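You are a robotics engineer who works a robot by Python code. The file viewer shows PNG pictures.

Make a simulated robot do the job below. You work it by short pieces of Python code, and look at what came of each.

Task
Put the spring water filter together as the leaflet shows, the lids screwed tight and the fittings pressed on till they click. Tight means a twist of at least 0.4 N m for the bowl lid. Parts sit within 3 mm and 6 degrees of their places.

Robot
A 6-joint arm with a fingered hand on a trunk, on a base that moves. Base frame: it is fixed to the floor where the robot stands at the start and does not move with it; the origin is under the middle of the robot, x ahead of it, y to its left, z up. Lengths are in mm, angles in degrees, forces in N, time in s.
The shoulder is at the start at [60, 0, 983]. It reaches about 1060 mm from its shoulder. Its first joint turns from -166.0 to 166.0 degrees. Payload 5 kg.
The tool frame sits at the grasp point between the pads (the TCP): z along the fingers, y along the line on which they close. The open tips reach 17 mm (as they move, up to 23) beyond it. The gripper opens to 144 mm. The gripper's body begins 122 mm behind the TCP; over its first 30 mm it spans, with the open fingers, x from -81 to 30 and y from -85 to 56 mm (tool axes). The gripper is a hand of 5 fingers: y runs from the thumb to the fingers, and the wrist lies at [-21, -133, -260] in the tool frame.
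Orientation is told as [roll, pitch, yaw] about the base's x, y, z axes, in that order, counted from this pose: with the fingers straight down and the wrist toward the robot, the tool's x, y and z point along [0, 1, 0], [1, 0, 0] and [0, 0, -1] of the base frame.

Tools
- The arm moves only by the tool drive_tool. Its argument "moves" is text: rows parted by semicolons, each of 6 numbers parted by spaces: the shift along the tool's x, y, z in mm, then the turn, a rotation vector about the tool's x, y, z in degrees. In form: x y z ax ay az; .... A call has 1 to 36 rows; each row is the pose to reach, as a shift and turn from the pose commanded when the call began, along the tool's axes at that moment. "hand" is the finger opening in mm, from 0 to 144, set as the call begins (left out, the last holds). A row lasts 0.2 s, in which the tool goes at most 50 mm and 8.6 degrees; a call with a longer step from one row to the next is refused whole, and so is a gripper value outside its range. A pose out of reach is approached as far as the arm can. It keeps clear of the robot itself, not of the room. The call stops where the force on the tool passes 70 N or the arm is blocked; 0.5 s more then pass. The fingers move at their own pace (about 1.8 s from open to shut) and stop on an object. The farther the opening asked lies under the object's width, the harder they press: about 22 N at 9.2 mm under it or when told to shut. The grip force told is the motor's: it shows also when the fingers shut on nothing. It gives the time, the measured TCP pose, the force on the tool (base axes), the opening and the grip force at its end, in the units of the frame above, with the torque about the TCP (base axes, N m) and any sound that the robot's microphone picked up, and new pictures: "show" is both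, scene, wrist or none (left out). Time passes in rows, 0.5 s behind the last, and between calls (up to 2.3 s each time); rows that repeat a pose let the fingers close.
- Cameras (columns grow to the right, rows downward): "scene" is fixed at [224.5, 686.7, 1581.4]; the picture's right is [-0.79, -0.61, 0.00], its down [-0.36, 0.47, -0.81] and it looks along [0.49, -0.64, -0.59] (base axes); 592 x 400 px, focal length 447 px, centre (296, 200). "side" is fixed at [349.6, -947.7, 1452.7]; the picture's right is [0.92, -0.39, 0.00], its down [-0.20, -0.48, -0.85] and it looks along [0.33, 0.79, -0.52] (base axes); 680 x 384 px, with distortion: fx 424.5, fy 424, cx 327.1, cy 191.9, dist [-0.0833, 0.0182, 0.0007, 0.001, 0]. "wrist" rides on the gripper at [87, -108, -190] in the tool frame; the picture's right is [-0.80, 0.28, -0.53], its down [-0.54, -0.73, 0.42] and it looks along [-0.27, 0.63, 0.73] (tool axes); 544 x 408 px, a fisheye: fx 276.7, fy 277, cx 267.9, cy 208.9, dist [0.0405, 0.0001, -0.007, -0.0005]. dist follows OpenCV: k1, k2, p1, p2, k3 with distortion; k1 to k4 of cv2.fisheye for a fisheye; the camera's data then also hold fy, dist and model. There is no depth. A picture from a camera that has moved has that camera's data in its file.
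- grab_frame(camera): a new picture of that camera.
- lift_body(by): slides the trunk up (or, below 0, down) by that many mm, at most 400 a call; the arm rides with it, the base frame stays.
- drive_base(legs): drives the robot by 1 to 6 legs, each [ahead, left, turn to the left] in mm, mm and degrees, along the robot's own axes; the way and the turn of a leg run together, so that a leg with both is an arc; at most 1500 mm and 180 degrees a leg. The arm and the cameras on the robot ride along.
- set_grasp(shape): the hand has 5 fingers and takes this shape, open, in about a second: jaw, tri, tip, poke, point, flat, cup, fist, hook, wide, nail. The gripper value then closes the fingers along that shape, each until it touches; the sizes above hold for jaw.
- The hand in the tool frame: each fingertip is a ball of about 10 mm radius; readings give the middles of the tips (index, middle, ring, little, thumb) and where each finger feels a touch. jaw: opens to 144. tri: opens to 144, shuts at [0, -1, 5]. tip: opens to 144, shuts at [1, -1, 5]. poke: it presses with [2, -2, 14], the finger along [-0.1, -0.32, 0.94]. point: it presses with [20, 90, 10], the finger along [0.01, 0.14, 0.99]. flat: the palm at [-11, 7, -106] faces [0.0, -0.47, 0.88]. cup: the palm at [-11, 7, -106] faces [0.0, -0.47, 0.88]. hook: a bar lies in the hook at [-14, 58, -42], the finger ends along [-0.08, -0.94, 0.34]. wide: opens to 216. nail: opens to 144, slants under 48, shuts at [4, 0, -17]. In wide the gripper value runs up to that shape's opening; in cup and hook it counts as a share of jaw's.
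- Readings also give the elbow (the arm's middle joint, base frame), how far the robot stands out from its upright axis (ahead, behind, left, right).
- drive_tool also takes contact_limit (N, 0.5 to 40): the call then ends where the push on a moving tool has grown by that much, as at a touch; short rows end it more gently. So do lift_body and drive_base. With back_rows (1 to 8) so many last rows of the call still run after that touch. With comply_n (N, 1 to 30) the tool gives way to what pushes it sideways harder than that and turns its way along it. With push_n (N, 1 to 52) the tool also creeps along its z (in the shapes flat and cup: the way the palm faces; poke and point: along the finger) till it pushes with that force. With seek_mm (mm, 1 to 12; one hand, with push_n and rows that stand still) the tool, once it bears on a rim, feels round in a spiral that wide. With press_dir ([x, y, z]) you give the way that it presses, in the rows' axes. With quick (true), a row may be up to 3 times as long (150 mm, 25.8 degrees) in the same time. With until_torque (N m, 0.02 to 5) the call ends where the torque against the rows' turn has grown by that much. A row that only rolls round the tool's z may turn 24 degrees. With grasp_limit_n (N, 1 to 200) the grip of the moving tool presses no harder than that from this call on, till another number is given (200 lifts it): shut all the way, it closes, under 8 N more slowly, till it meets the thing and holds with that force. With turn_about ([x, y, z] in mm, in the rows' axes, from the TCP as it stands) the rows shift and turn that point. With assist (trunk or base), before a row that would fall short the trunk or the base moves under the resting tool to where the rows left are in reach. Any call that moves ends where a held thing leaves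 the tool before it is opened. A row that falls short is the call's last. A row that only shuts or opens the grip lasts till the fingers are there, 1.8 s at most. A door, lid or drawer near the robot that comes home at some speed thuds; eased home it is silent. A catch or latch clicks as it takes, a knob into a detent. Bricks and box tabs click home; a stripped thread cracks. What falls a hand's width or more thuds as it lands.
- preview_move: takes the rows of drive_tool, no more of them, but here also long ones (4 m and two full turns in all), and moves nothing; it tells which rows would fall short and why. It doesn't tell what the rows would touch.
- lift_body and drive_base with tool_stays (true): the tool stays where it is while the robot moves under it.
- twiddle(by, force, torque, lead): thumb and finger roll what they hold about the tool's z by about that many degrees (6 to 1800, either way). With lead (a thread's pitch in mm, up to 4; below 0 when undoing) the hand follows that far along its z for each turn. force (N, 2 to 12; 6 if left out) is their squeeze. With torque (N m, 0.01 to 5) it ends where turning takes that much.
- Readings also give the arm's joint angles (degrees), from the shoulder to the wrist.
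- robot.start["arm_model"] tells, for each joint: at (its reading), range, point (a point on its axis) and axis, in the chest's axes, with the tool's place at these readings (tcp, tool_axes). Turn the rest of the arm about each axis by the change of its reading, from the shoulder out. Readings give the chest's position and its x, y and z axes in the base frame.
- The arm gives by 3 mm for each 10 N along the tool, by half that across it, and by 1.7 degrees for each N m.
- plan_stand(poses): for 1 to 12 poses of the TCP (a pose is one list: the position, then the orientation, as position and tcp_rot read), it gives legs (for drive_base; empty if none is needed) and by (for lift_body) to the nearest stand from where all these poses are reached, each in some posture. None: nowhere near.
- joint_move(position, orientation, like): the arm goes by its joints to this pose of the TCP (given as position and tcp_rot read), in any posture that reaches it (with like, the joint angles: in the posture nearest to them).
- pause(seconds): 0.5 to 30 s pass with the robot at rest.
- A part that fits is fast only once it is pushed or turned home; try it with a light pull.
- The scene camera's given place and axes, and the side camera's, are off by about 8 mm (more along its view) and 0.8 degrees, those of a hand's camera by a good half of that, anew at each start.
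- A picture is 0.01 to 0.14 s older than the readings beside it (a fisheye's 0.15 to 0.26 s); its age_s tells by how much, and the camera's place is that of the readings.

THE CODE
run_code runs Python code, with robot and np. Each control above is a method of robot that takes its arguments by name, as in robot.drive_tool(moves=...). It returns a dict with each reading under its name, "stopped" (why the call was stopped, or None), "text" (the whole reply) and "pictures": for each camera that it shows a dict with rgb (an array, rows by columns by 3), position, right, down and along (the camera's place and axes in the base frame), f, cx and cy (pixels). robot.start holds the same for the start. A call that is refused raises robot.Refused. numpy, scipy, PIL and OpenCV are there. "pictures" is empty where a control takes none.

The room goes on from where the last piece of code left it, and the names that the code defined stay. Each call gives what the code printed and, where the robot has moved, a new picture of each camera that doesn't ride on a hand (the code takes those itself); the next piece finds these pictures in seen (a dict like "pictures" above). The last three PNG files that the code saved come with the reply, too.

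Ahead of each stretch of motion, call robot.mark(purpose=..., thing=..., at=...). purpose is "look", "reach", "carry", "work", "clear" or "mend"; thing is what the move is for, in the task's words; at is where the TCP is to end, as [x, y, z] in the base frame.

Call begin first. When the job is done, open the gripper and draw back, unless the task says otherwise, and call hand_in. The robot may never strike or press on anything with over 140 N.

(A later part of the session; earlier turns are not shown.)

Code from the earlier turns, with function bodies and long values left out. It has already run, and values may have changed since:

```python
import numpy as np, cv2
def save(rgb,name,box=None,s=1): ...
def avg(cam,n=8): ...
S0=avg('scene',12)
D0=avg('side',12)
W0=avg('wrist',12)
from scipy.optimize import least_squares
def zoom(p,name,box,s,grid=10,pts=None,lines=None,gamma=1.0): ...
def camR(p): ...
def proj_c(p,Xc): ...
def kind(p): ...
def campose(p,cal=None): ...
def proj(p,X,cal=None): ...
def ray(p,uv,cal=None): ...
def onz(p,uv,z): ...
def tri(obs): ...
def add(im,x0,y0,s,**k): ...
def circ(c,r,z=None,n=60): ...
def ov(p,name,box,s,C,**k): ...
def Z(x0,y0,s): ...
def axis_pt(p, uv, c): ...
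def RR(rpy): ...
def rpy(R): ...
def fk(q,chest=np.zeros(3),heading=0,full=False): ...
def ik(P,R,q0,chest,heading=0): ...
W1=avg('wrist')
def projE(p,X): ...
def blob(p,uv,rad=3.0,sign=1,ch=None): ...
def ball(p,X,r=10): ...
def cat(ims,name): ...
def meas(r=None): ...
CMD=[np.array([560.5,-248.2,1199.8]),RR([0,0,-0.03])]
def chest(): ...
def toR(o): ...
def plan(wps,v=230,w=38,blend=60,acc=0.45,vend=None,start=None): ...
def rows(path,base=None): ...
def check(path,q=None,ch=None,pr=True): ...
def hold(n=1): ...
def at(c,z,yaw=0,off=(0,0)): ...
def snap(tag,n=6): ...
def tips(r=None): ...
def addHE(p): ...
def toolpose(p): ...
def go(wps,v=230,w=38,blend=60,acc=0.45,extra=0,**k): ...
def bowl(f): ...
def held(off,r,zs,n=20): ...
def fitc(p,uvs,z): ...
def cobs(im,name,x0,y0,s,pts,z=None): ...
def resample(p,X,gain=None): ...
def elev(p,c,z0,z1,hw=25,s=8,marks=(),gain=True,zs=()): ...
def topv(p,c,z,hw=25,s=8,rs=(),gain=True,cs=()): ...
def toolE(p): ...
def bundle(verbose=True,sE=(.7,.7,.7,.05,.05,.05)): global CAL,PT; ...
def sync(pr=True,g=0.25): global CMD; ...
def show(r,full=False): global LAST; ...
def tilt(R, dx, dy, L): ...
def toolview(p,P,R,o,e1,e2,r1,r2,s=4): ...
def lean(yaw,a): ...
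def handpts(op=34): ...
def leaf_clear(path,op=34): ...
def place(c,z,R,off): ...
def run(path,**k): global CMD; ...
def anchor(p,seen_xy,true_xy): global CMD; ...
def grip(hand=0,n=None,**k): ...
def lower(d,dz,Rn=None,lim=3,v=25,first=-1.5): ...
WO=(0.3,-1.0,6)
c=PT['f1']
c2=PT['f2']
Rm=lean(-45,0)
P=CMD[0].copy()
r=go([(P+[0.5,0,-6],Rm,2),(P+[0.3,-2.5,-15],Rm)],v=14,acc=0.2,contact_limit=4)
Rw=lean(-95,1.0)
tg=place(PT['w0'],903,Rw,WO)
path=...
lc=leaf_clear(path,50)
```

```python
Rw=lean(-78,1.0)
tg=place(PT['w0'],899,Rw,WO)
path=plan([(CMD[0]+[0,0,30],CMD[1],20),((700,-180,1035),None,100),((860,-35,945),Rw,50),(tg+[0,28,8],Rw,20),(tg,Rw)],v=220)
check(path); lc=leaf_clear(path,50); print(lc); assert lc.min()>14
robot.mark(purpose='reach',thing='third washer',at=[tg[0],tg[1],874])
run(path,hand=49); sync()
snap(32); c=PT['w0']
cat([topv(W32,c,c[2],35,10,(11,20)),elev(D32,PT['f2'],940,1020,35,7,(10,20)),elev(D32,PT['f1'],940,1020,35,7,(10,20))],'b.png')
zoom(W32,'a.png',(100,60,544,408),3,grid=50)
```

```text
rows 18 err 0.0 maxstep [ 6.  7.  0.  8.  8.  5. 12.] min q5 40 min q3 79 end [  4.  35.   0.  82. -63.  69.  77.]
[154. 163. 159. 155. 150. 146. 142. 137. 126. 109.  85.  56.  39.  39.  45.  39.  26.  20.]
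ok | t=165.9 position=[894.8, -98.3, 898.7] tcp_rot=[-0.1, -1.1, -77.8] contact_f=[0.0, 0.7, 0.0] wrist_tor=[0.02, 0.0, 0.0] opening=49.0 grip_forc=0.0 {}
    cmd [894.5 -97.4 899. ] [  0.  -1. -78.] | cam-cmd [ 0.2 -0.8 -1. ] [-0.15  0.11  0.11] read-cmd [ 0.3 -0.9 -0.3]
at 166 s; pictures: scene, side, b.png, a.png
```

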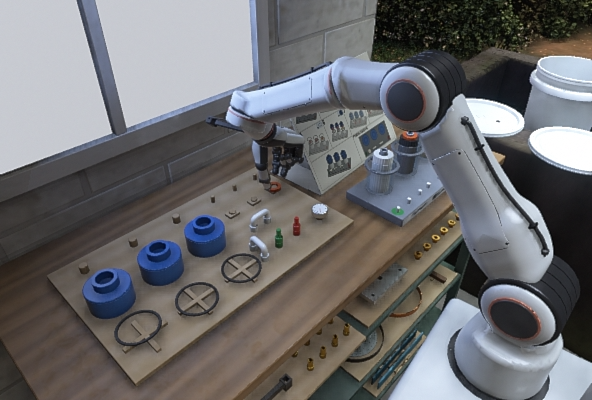

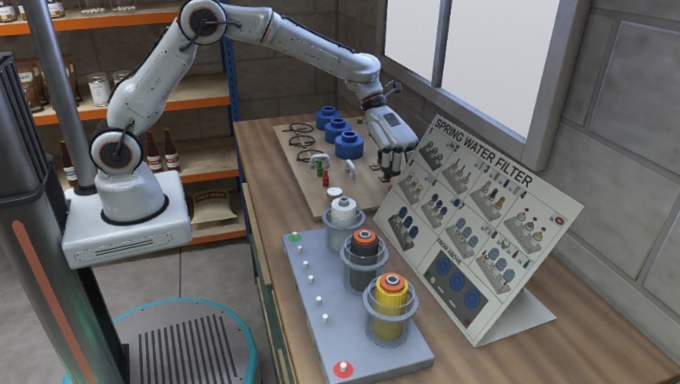

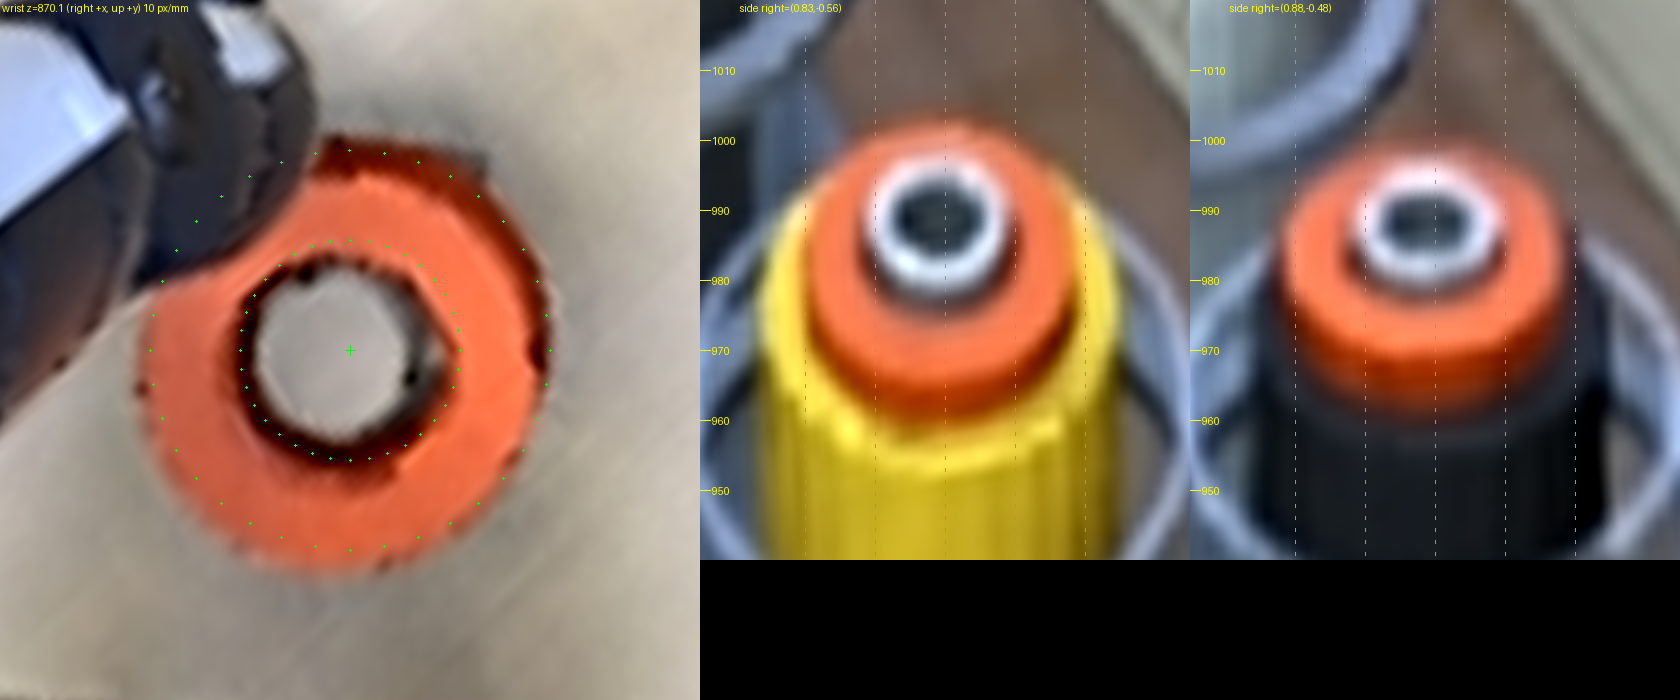

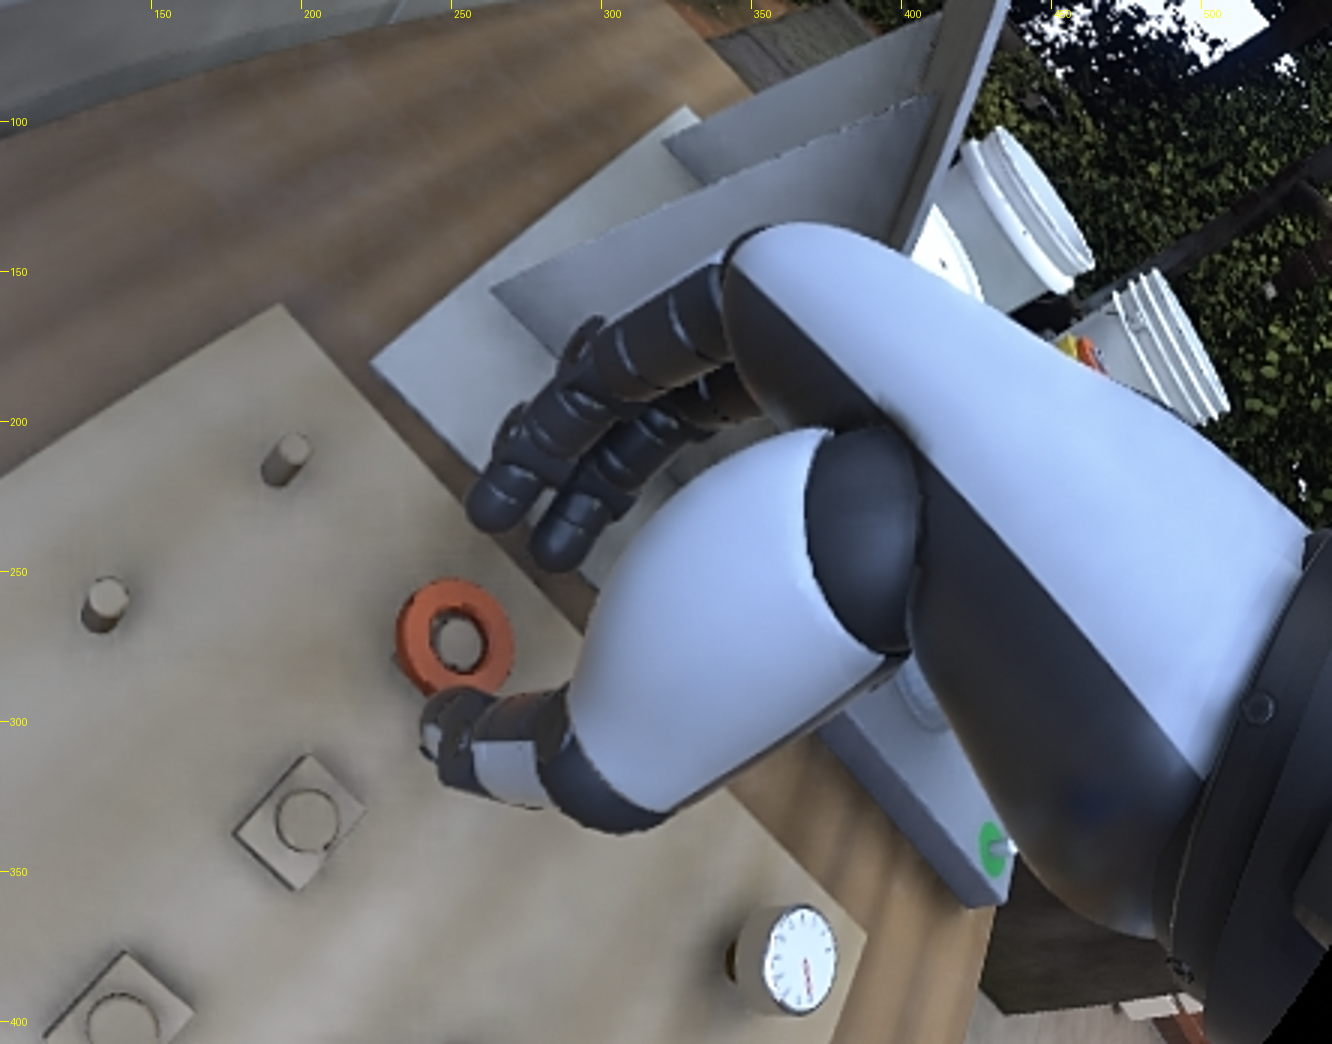

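```python
anchor(W32,PT['w0'][:2]+[-1.0,-2.0],PT['w0'])
r=go([((tg[0],tg[1],894),Rw,3),((tg[0],tg[1],871),Rw)],v=25,acc=0.2,contact_limit=2.5)
r=grip(0,n=5,grasp_limit_n=8)
assert r['opening']>25 and sum(t is not None for t in r['touch'])==3
Rb=lean(-52,1.0)
tg2=place(PT['f0'],1007,Rb,WO)
robot.mark(purpose='carry',thing='third washer',at=[tg2[0],tg2[1],995])
P=CMD[0]
path=plan([(P+[0,0,24],Rw,12),((850,-45,950),Rw,40),((720,-130,1030),None,70),((tg2[0],tg2[1],1035),Rb,20),(tg2,Rb)],v=200,acc=0.7)
check(path); lc=leaf_clear(path,32); print(lc); assert lc.min()>14
run(path); sync()
snap(33,10); c=PT['f0']
cat([elev(p,c,960,1030,30,10,(10,19.5)) for p in (D33,S33,W33)],'a.png')
zt=toolpose(W33)[0][2]
cat([topv(W33,c,zt-3.5,30,10,(11,19.5)),topv(W33,c,988.5,30,10,(6,9.7)),topv(W33,c,976.5,30,10,(13,25.5))],'b.png')
```

```text
anchor [895.7 -96.2 898.6] was [894.6 -97.6 898.8]
STOP stopped in row 7: the force on the tool changed by as much as was asked; the commanded pose now lies on the row's line, as far along as the tool got | t=167.9 position=[893.0, -98.5, 873.3] tcp_rot=[-0.1, -0.9, -77.9] contact_f=[-0.3, 0.1, 0.7] wrist_tor=[0.0, 0.01, -0.01] opening=49.5 grip_forc=0.1 {'touch': [None, None, None, None, [5.0, -40.9, 16.9]], 'stopped in row 7': "the force on the tool changed by as much as was asked; the commanded pose now lies on the row's line, as far along as the tool got"}
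    cmd [894.5 -97.4 873.3] [  0.  -1. -78.] | cam-cmd [-1.9 -1.7  0.2] [-0.03  0.08  0.1 ] read-cmd [-1.5 -1.1 -0. ]
ok | t=170.0 position=[893.0, -98.6, 873.3] tcp_rot=[-0.2, -1.2, -77.9] contact_f=[0.0, 0.4, 0.7] wrist_tor=[0.02, -0.02, 0.0] opening=31.0 grip_forc=7.3 {'mean force': [0.11, 0.2, 0.59], 'touch': [[9.4, 18.4, 6.1], [-8.2, 17.2, 4.7], None, None, [-2.1, -19.1, 3.5]]}
    tips [[12.9, 24.8, 6.6], [-12.6, 23.7, 6.2], [-34.8, -8.0, -91.0], [-52.0, -9.3, -99.2], [0.2, -28.4, 3.7]]
rows 15 err 0.0 maxstep [ 6.  6.  0.  6.  8.  5. 12.] min q5 34 min q3 83 end [ 37.  -2.   0. 116. -27.  34.  19.]
[ 20.  22.  23.  34.  45.  51.  67.  88. 110. 128. 140. 149. 153. 146. 143.]
ok | t=174.1 position=[661.8, -270.5, 1007.8] tcp_rot=[-0.2, -0.8, -52.2] contact_f=[0.5, -0.3, -0.2] wrist_tor=[-0.01, -0.02, 0.0] opening=31.3 grip_forc=8.3 {'touch': [[9.1, 18.0, 4.9], [-8.5, 16.0, 4.7], None, None, [-0.3, -20.5, 3.4]]}
    cmd [ 663.8 -269.1 1007. ] [  0.  -1. -52.] | cam-cmd [-2.6 -2.1  1.4] [ 0.    0.27 -0.27] read-cmd [-2.  -1.4  0.8]
at 174 s; pictures: scene, side, a.png, b.png
```

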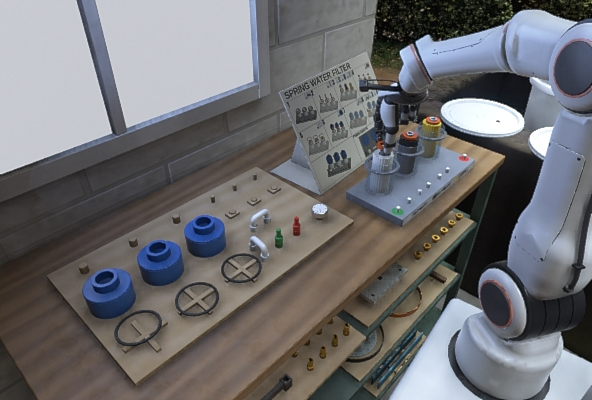

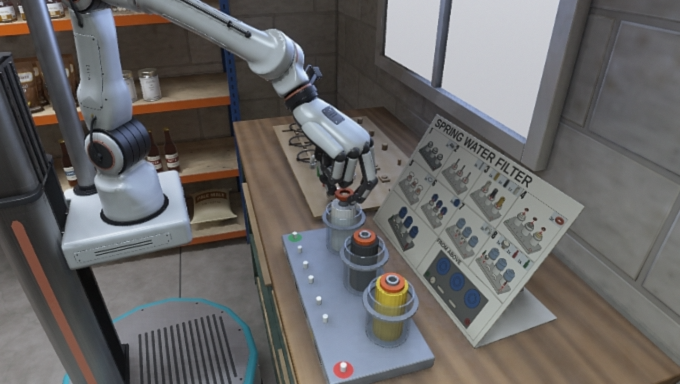

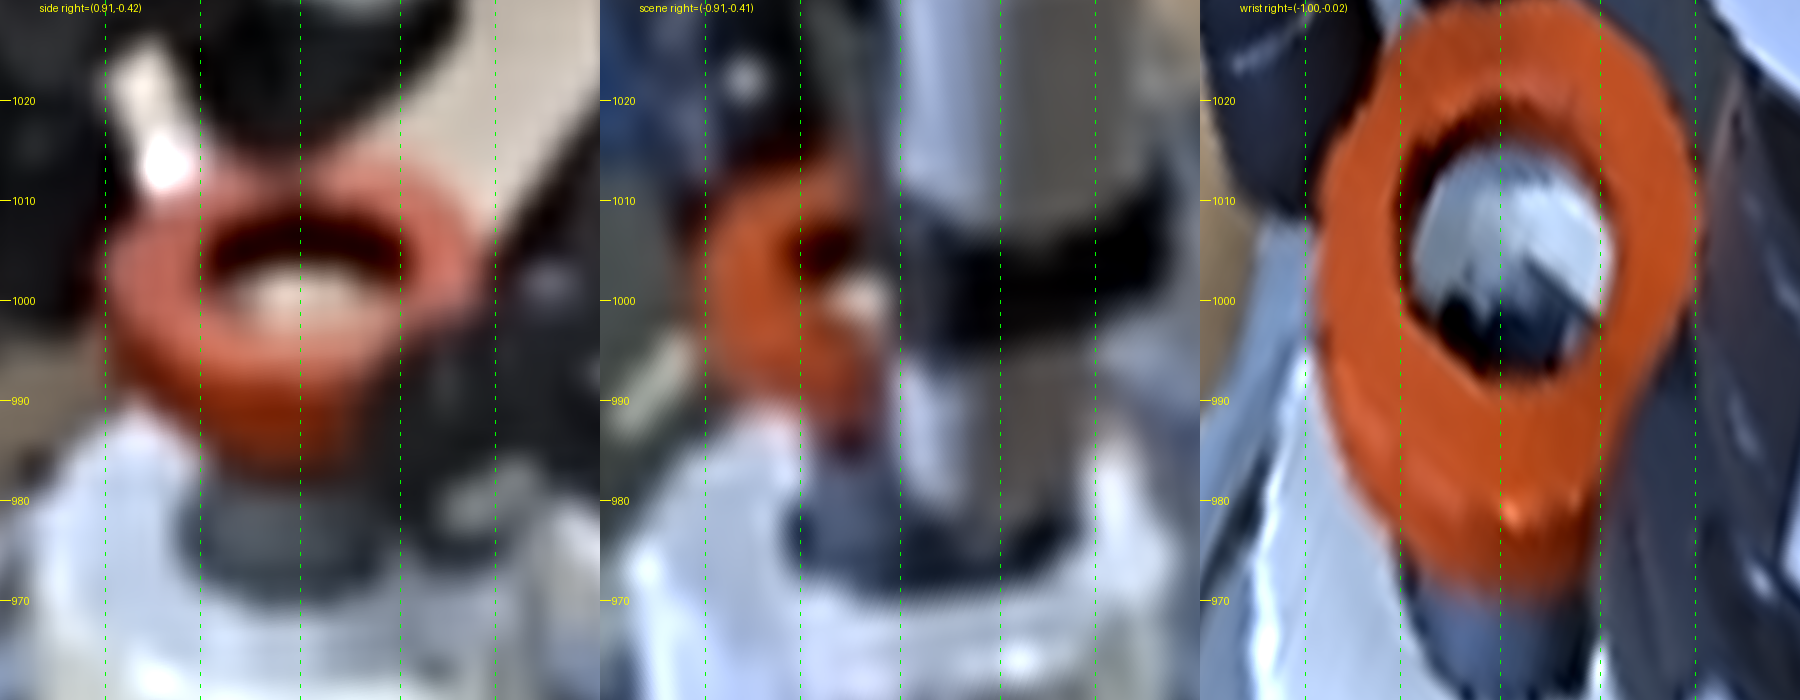

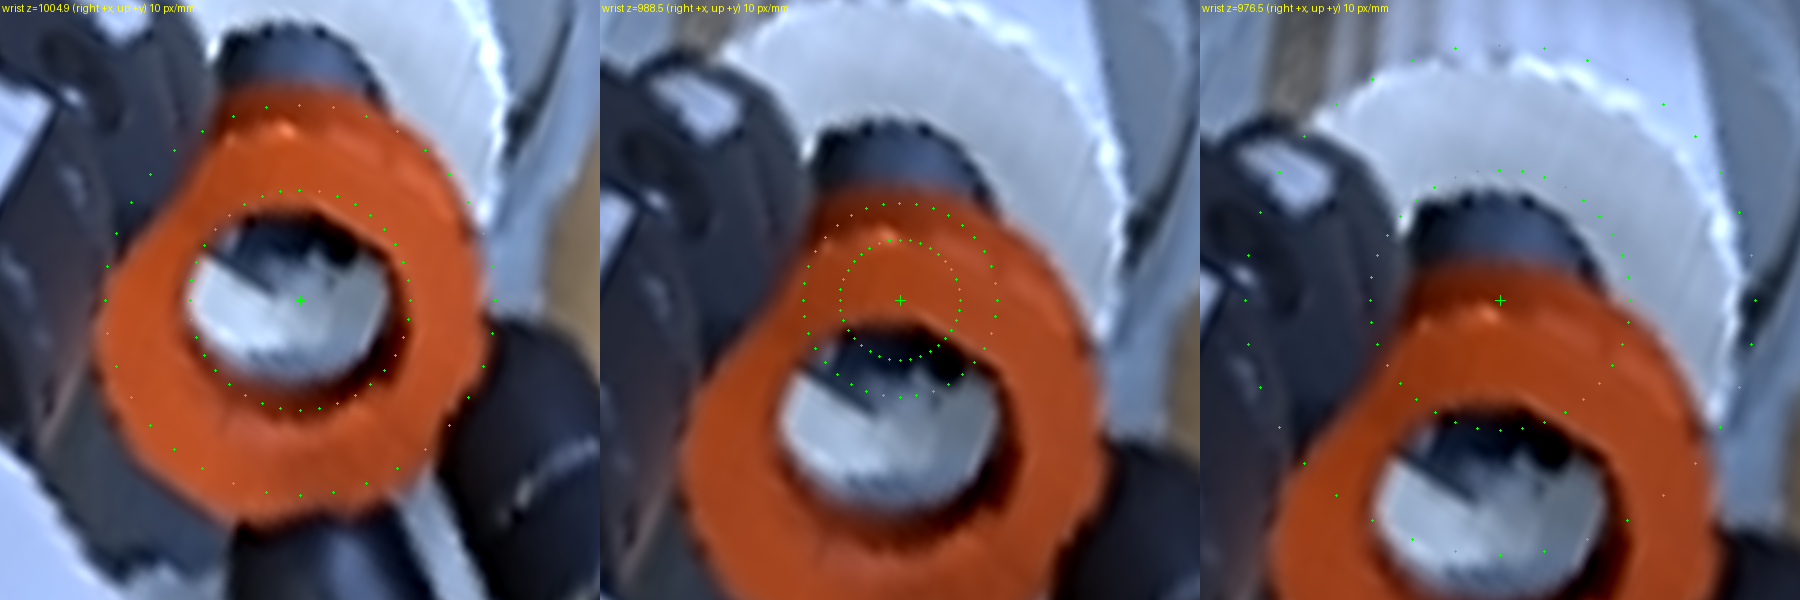

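```python
r=lower((0.3,1.0),-16,lim=3,v=15)
snap(34,10)
cat([elev(p,c,960,1030,30,10,(10,19.5)) for p in (D34,S34,W34)],'a.png')
```

```text
STOP stopped in row 8: the force on the tool changed by as much as was asked; the commanded pose now lies on the row's line, as far along as the tool got | t=176.6 position=[663.5, -269.3, 994.1] tcp_rot=[-0.2, -0.9, -52.2] contact_f=[-0.2, 0.3, 1.7] wrist_tor=[-0.06, 0.0, 0.0] opening=29.8 grip_forc=7.9 {'touch': [[8.5, 18.5, 6.0], [-8.9, 17.8, 9.0], None, None, [-1.3, -19.3, 4.3]], 'stopped in row 8': "the force on the tool changed by as much as was asked; the commanded pose now lies on the row's line, as far along as the tool got"}
    cmd [ 663.6 -268.5  994.1] [ -0.07  -0.95 -52.09] | cam-cmd [-0.8 -0.7  0.6] [-0.16  0.14 -0.08] read-cmd [-0.1 -0.8 -0. ]
at 177 s; pictures: scene, side, a.png
```

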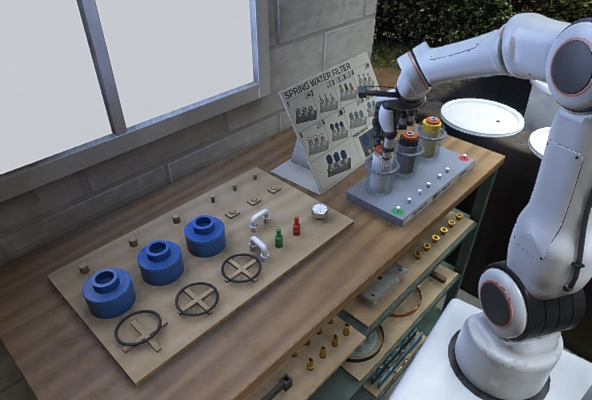

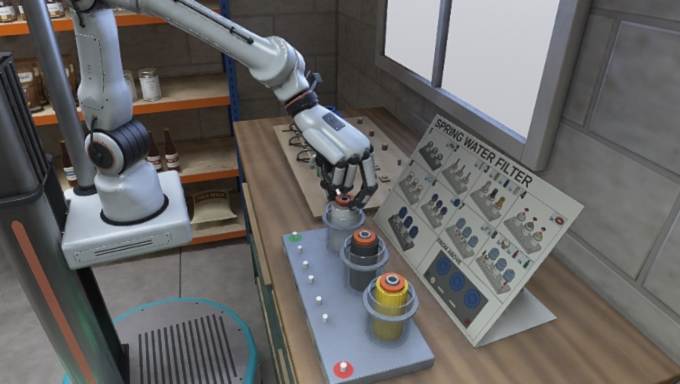

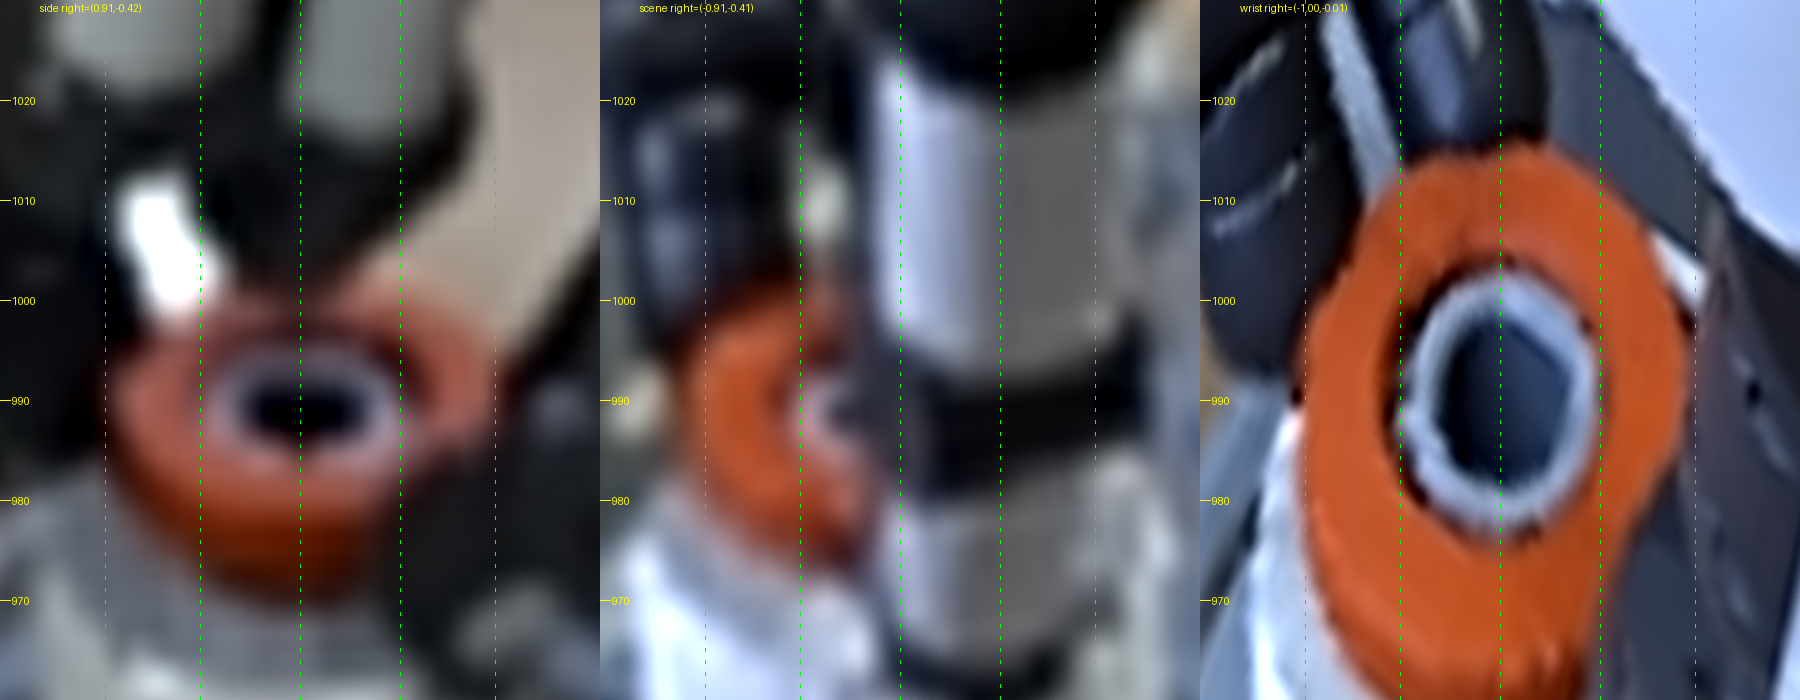

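```python
from scipy.ndimage import map_coordinates, gaussian_filter
def ring3(c,r,tx,ty,n=72):
    a=np.linspace(0,2*np.pi,n,endpoint=False); x=r*np.cos(a); y=r*np.sin(a)
    nrm=np.array([-tx,-ty,1.]); nrm/=np.linalg.norm(nrm); e1=np.array([1,0,tx]); e1=e1/np.linalg.norm(e1); e2=np.cross(nrm,e1)
    return np.array(c)+np.outer(x,e1)+np.outer(y,e2)
def ringobs(p,c,r,tx,ty,w=6.0,thr=12):
    # darkest line across the ring at each angle, weighted centre
    g=p['f32']@np.array([.6,.4,0.]); X=ring3(c,r,tx,ty); uv=projE(p,X); t=np.roll(uv,-1,0)-np.roll(uv,1,0); t/=np.linalg.norm(t,axis=1)[:,None]; nn=np.c_[t[:,1],-t[:,0]]
    C,_=campose(p); pm=p['f']/np.linalg.norm(C-c); s=np.linspace(-w*pm,w*pm,41); out=[]
    for i in range(len(X)):
        q=uv[i]+s[:,None]*nn[i]
        if q.min()<1 or q[:,0].max()>g.shape[1]-2 or q[:,1].max()>g.shape[0]-2: continue
        v=map_coordinates(g,[q[:,1],q[:,0]],order=1); hi=min(v[:6].max(),v[-6:].max()); lo=v.min()
        if hi-lo<thr or lo>0.72*hi: continue
        ww=np.clip((lo+0.6*(hi-lo))-v,0,0.3*(hi-lo)); out.append((i,uv[i]+nn[i]*(ww@s)/ww.sum(),nn[i]))
    return out
def fitring(ps,c,r=42.3,tx=0,ty=0,free=(0,1,2,3,4,5),it=4,w=7):
    x=np.array([*c,r,tx,ty],float); free=list(free)
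    for k in range(it):
        O=[ringobs(p,x[:3],*x[3:],w=w) for p in ps]
        def f(y):
            z=x.copy(); z[free]=y; X=ring3(z[:3],*z[3:]); o=[]
            for p,ob in zip(ps,O):
                uv=projE(p,X); o+=[(uv[i]-q)@n for i,q,n in ob]
            return np.array(o)
        s=least_squares(f,x[free],loss='soft_l1',f_scale=0.2,x_scale=np.array([1,1,1,1,.02,.02])[free]); x[free]=s.x
    print('ring',x[:4].round(1),'slope deg',np.degrees(x[4:]).round(1),[len(o) for o in O],'med res %.2f'%np.median(np.abs(s.fun))); return x
RG_={}
for n in ('o0','o1','o2'): RG_[n]=fitring([S0,D0,W0,W1],PT[n],tx=-0.1 if n=='o2' else 0)
cat([topv(S0,(790,420),858,75,5),topv(W12,(790,420),858,75,5)],'a.png')
zb=Z(195,130,8); zd=Z(265,85,8); zw=Z(0,0,5.5)
BR={}
BR['A0']=tri([(S0,zb(464,775)),(D0,zd(660,655)),(W1,zw(636,735))]); BR['A1']=tri([(S0,zb(576,705)),(D0,zd(704,722)),(W1,zw(713,797))])
BR['B0']=tri([(S0,zb(558,997)),(D0,zd(381,628)),(W1,zw(387,788))]); BR['B1']=tri([(S0,zb(460,912)),(D0,zd(498,622)),(W1,zw(478,727))])
print(BR)
cat([topv(S0,(790,60),872,90,4),topv(W1,(790,60),872,90,4)],'b.png')
```

```text
ring [755.  183.8 864.6  41.3] slope deg [ 0.6 -0.1] [72, 46, 59, 65] med res 0.11
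ring [766.5 303.4 864.5  41.3] slope deg [0.6 0.1] [71, 52, 68, 70] med res 0.11
ring [804.9 419.9 861.9  41.4] slope deg [-6.1  0.9] [72, 61, 71, 57] med res 0.12
{'A0': array([825.62,  65.69, 868.25]), 'A1': array([821.59,  19.06, 866.73]), 'B0': array([737.  , 124.63, 869.51]), 'B1': array([782.18, 115.74, 869.6 ])}
at 177 s; pictures: a.png, b.png
```

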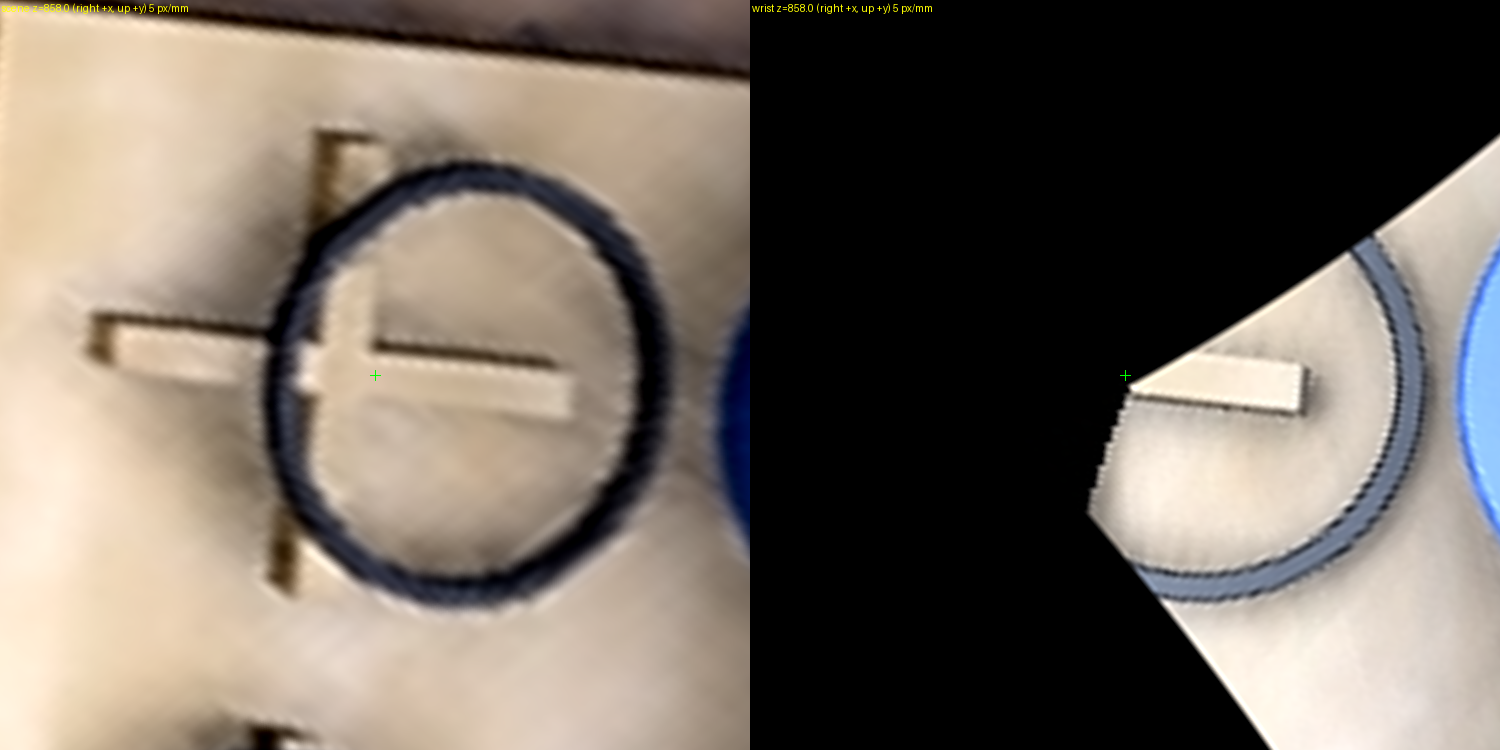

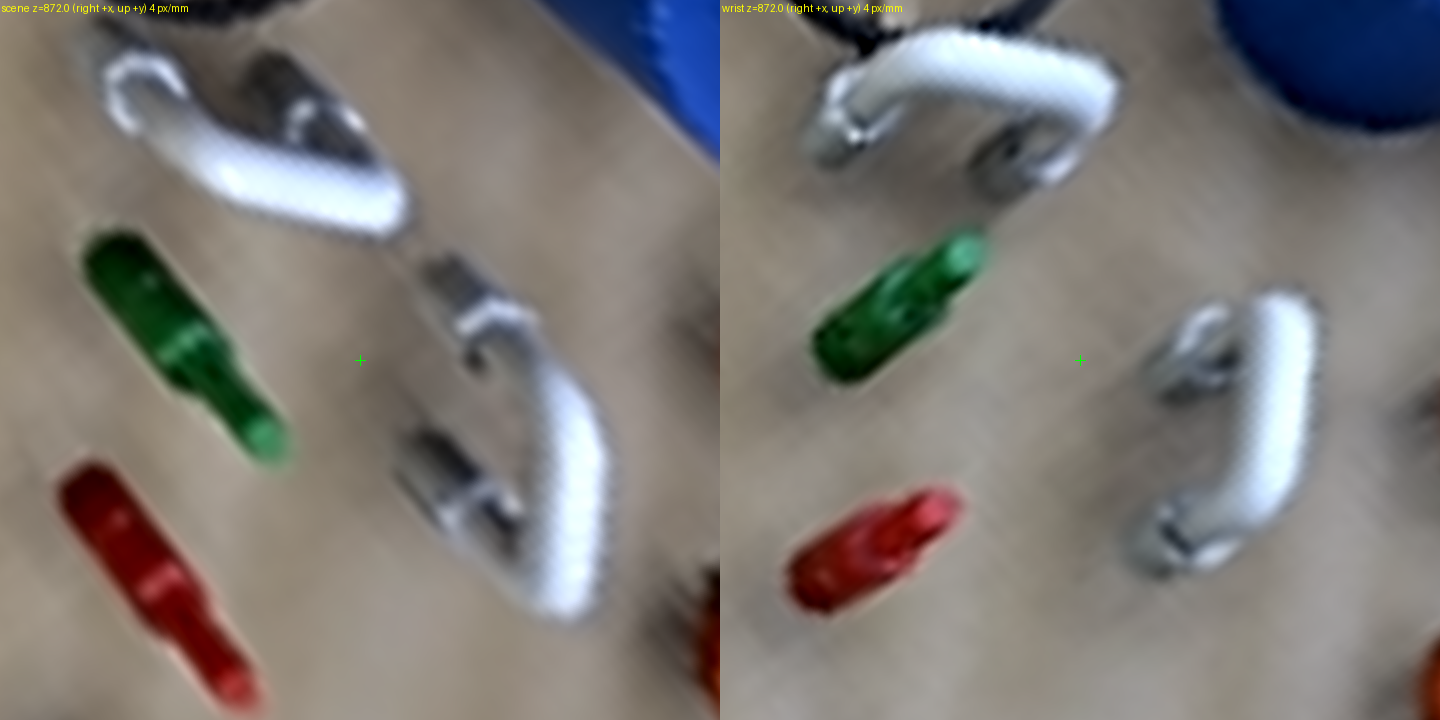

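```python
for n in RG_: PT[n]=RG_[n][:3].copy()
robot.mark(purpose='clear',thing='third washer',at=[CMD[0][0],CMD[0][1],1030])
grip(52)
OO=(0.0,-0.5,6)
Ro=lean(39,0.5)
tg=place(PT['o0'],903,Ro,OO)
path=plan([(CMD[0]+[0,0,40],CMD[1],25),((720,-30,1040),None,100),(tg+[0,0,90],lean(32,.5),50),(tg,Ro)],v=220)
Q=check(path); print(Q.round(0)); lc=leaf_clear(path,100); print(lc.min())
print(robot.preview_move(moves=rows(path))['text'])
```

```text
ok | t=178.2 position=[662.9, -268.2, 992.8] tcp_rot=[-0.2, -0.8, -52.2] contact_f=[0.1, 0.1, 0.2] wrist_tor=[-0.03, 0.02, -0.01] opening=50.7 grip_forc=0.0 {'mean force': [-0.09, -0.33, 0.84]}
    tips [[13.3, 36.5, 5.8], [-10.8, 35.5, 6.3], [-34.9, -8.8, -78.7], [-50.5, -10.7, -88.7], [0.3, -37.9, 3.5]]
rows 17 err 0.0 maxstep [3. 4. 0. 2. 8. 4. 9.] min q5 33 min q3 115 end [ -0.   8.   0. 121.  41.  35. -87.]
[[ 37.  -1.   0. 117. -28.  33.  21.]
 [ 37.  -2.   0. 117. -28.  34.  20.]
 [ 36.  -3.   0. 115. -28.  38.  17.]
 [ 34.  -6.   0. 116. -22.  38.   9.]
 [ 31.  -8.   0. 118. -17.  38.   2.]
 [ 28. -10.   0. 120. -13.  37.  -5.]
 [ 25. -11.   0. 121.  -8.  38. -12.]
 [ 22. -11.   0. 121.  -4.  38. -19.]
 [ 19. -11.   0. 121.   0.  38. -26.]
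 [ 15. -11.   0. 122.   4.  38. -32.]
 [ 12. -10.   0. 121.   8.  39. -39.]
 [  9.  -8.   0. 121.  12.  39. -45.]
 [  5.  -6.   0. 120.  16.  39. -52.]
 [  2.  -3.   0. 119.  20.  40. -59.]
 [ -1.   0.   0. 118.  25.  39. -67.]
 [ -1.   4.   0. 120.  33.  36. -76.]
 [ -0.   7.   0. 120.  39.  35. -84.]
 [ -0.   8.   0. 121.  41.  35. -87.]]
103.0
every row is in reach
fingertips at the last pose, as now bent (base frame): [[774.0, 217.0, 898.0], [790.0, 198.0, 898.0], [769.0, 151.0, 982.0], [777.0, 137.0, 991.0], [725.0, 161.0, 899.0]]
at 178 s; pictures: scene, side
```

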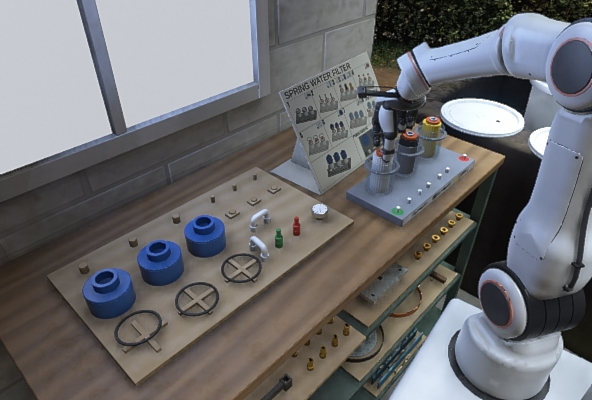

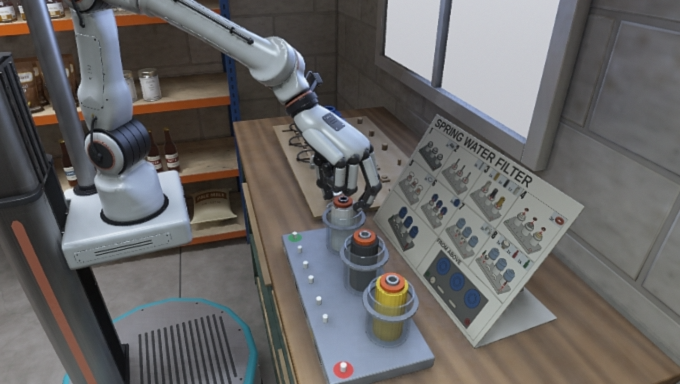

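```python
robot.mark(purpose='reach',thing='first O-ring',at=[tg[0],tg[1],873])
r=run(path,hand=102); sync(); print(r['fingertips'])
snap(35); c=PT['o0']
x=fitring([W35],c,41.3,free=(0,1))
cat([topv(W35,c,c[2],80,5,(38.5,44)),elev(D35,PT['f0'],940,1020,35,7,(10,20)),elev(S35,PT['f0'],940,1020,35,7,(10,20))],'b.png')
zoom(W35,'a.png',(0,60,544,408),3,grid=50)
```

```text
ok | t=182.2 position=[755.7, 185.3, 902.8] tcp_rot=[-0.2, -0.7, 38.8] contact_f=[-0.2, -0.3, 0.8] wrist_tor=[-0.01, 0.0, 0.03] opening=102.8 grip_forc=0.1 {}
    cmd [755.4 184.  903. ] [ 0.  -0.5 39. ] | cam-cmd [-0.6  1.2 -0.3] [-0.06 -0.35 -0.18] read-cmd [ 0.3  1.3 -0.2]
[[11.8, 60.9, 6.5], [-12.3, 61.7, 5.0], [-34.5, -10.3, -79.2], [-52.2, -11.0, -86.8], [-0.4, -62.3, 5.1]]
ring [754.1 183.9 864.6  41.3] slope deg [0. 0.] [59] med res 0.21
at 182 s; pictures: scene, side, b.png, a.png
```

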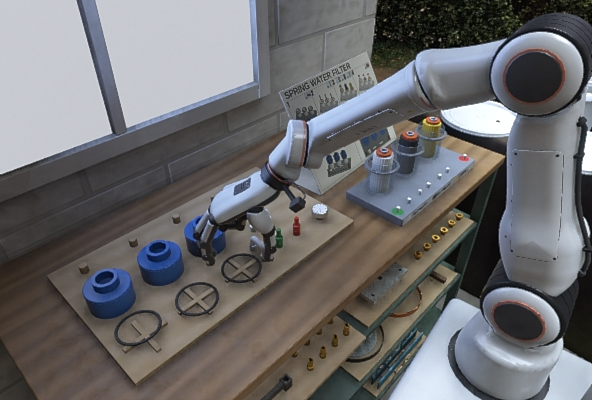

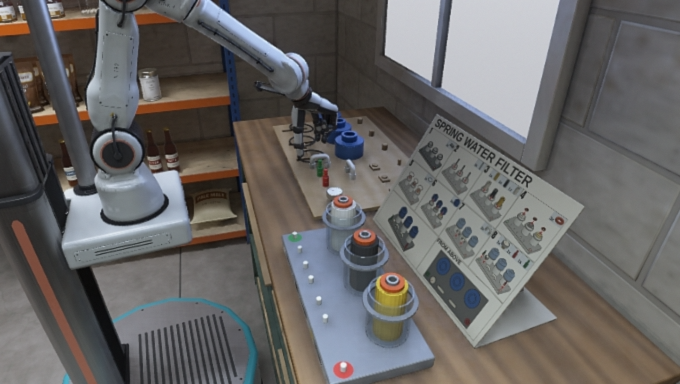

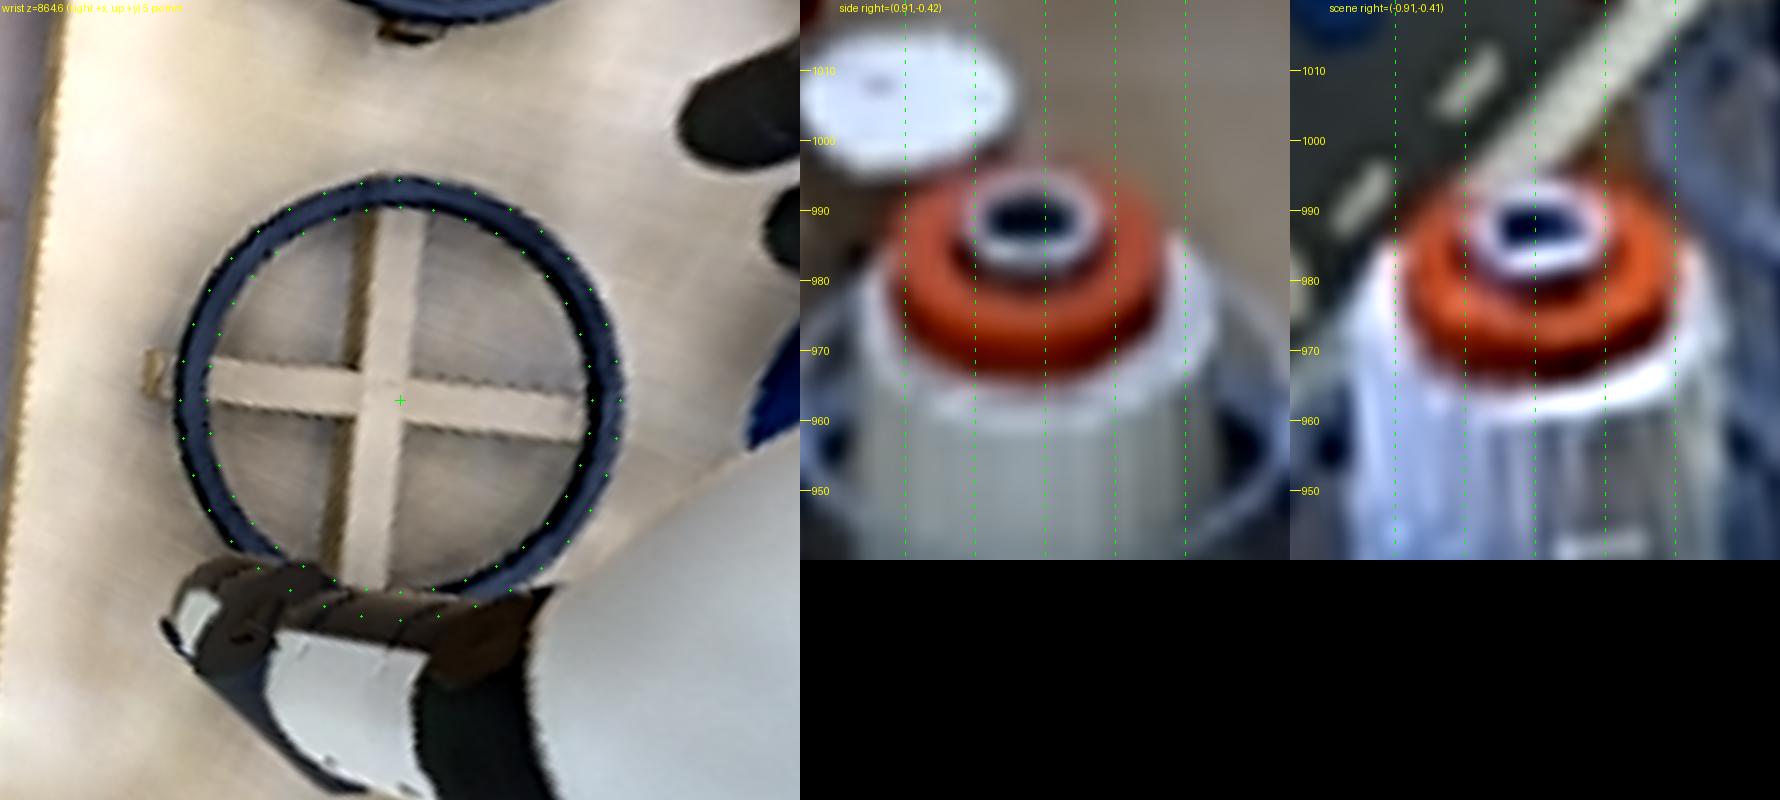

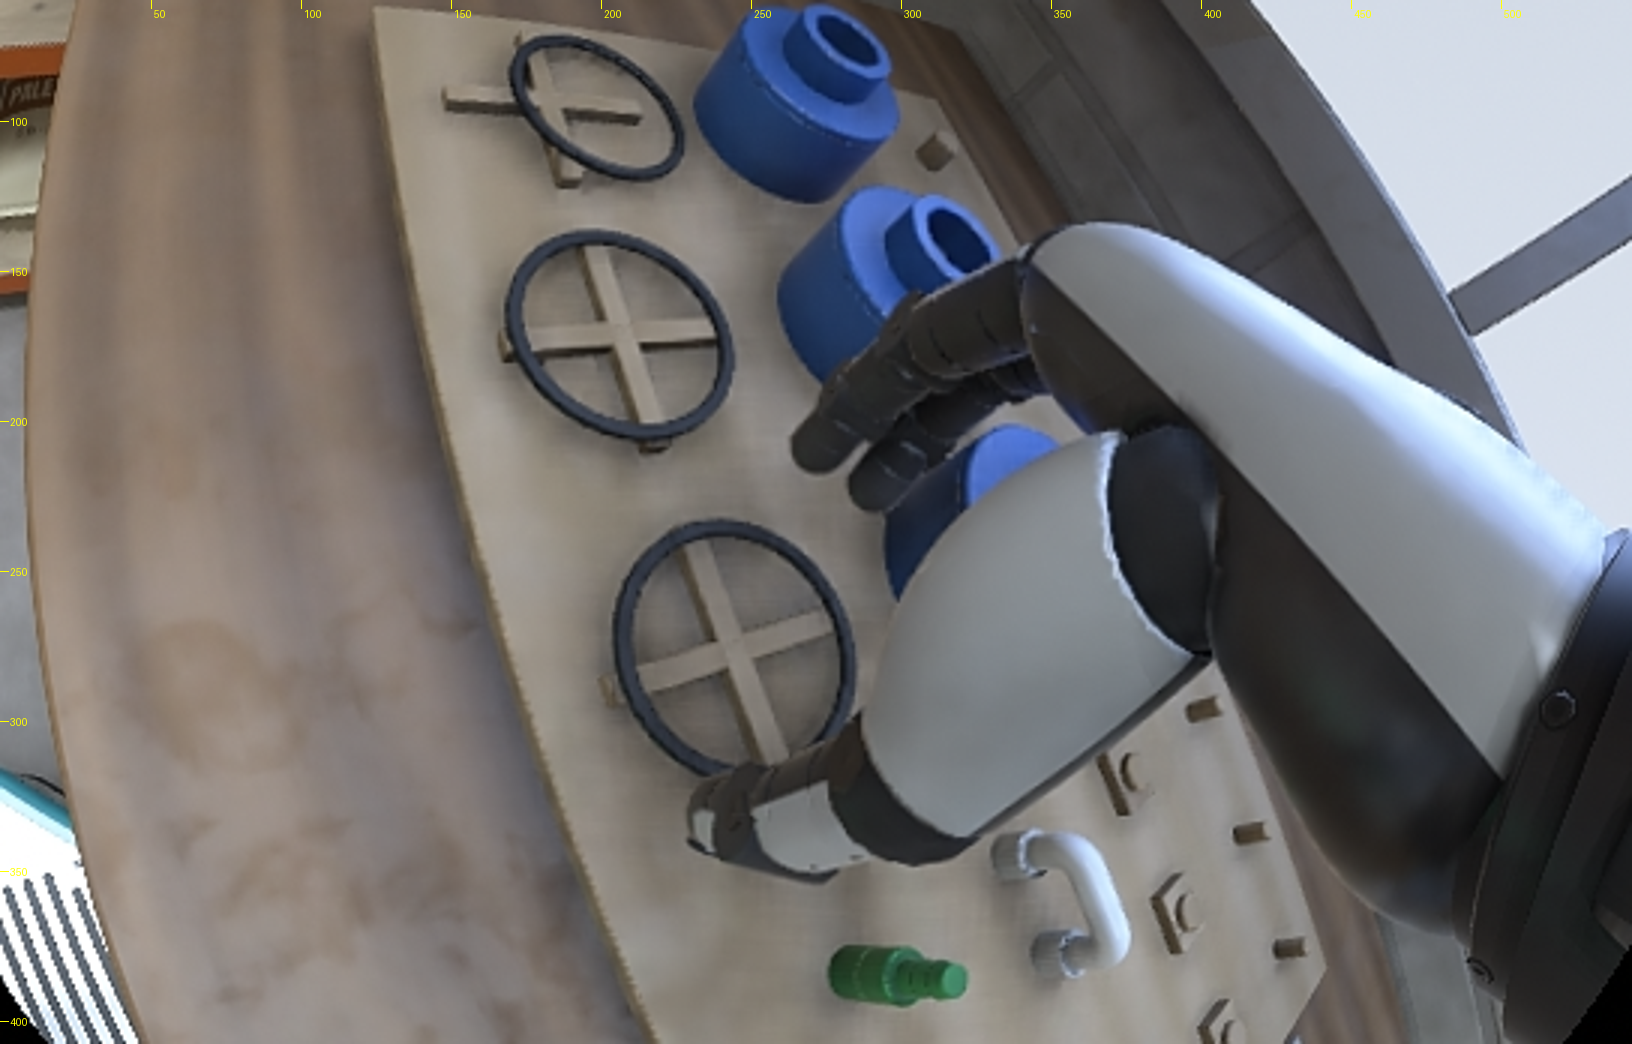

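```python
anchor(W35,x[:2],PT['o0'])
r=go([((tg[0],tg[1],896),Ro,3),((tg[0],tg[1],867),Ro)],v=25,acc=0.2,contact_limit=2.5,hand=98)
r=grip(0,n=5,grasp_limit_n=7)
snap(36)
x=fitring([W36,S36],c,41.3,free=(0,1,2,4,5))
cat([topv(W36,c,c[2],70,6,(38.5,44)),elev(S36,c,840,930,75,6,(44,))],'a.png')
```

```text
anchor [755.6 185.1 902.8] was [755.3 184.4 902.9]
STOP stopped in row 9: the force on the tool changed by as much as was asked; the commanded pose now lies on the row's line, as far along as the tool got | t=184.5 position=[755.9, 183.8, 873.5] tcp_rot=[-0.1, -0.5, 39.2] contact_f=[-0.2, -0.2, 1.5] wrist_tor=[-0.02, 0.02, -0.01] opening=99.7 grip_forc=0.1 {'touch': [None, None, None, None, [5.4, -68.1, 15.7]], 'stopped in row 9': "the force on the tool changed by as much as was asked; the commanded pose now lies on the row's line, as far along as the tool got"}
    cmd [755.4 184.  873.5] [ 0.  -0.5 39. ] | cam-cmd [-1.5  0.9 -1.3] [-0.08 -0.02  0.26] read-cmd [ 0.5 -0.2 -0. ]
ok | t=187.2 position=[756.0, 183.8, 873.8] tcp_rot=[-0.1, -0.5, 39.3] contact_f=[0.1, -1.1, 1.6] wrist_tor=[-0.06, 0.04, 0.02] opening=82.0 grip_forc=7.0 {'mean force': [-0.05, -0.37, 0.83], 'touch': [[10.8, 41.7, 6.3], [-11.8, 40.7, 4.9], None, None, [1.9, -47.6, 6.9]]}
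    tips [[12.8, 49.3, 5.6], [-11.7, 49.6, 4.2], [-34.3, -5.8, -93.6], [-52.1, -7.0, -99.8], [-0.3, -55.5, 4.6]]
ring [751.5 184.4 865.8  41.3] slope deg [-0.6 -0.8] [50, 60] med res 0.50
at 187 s; pictures: scene, side, a.png
```

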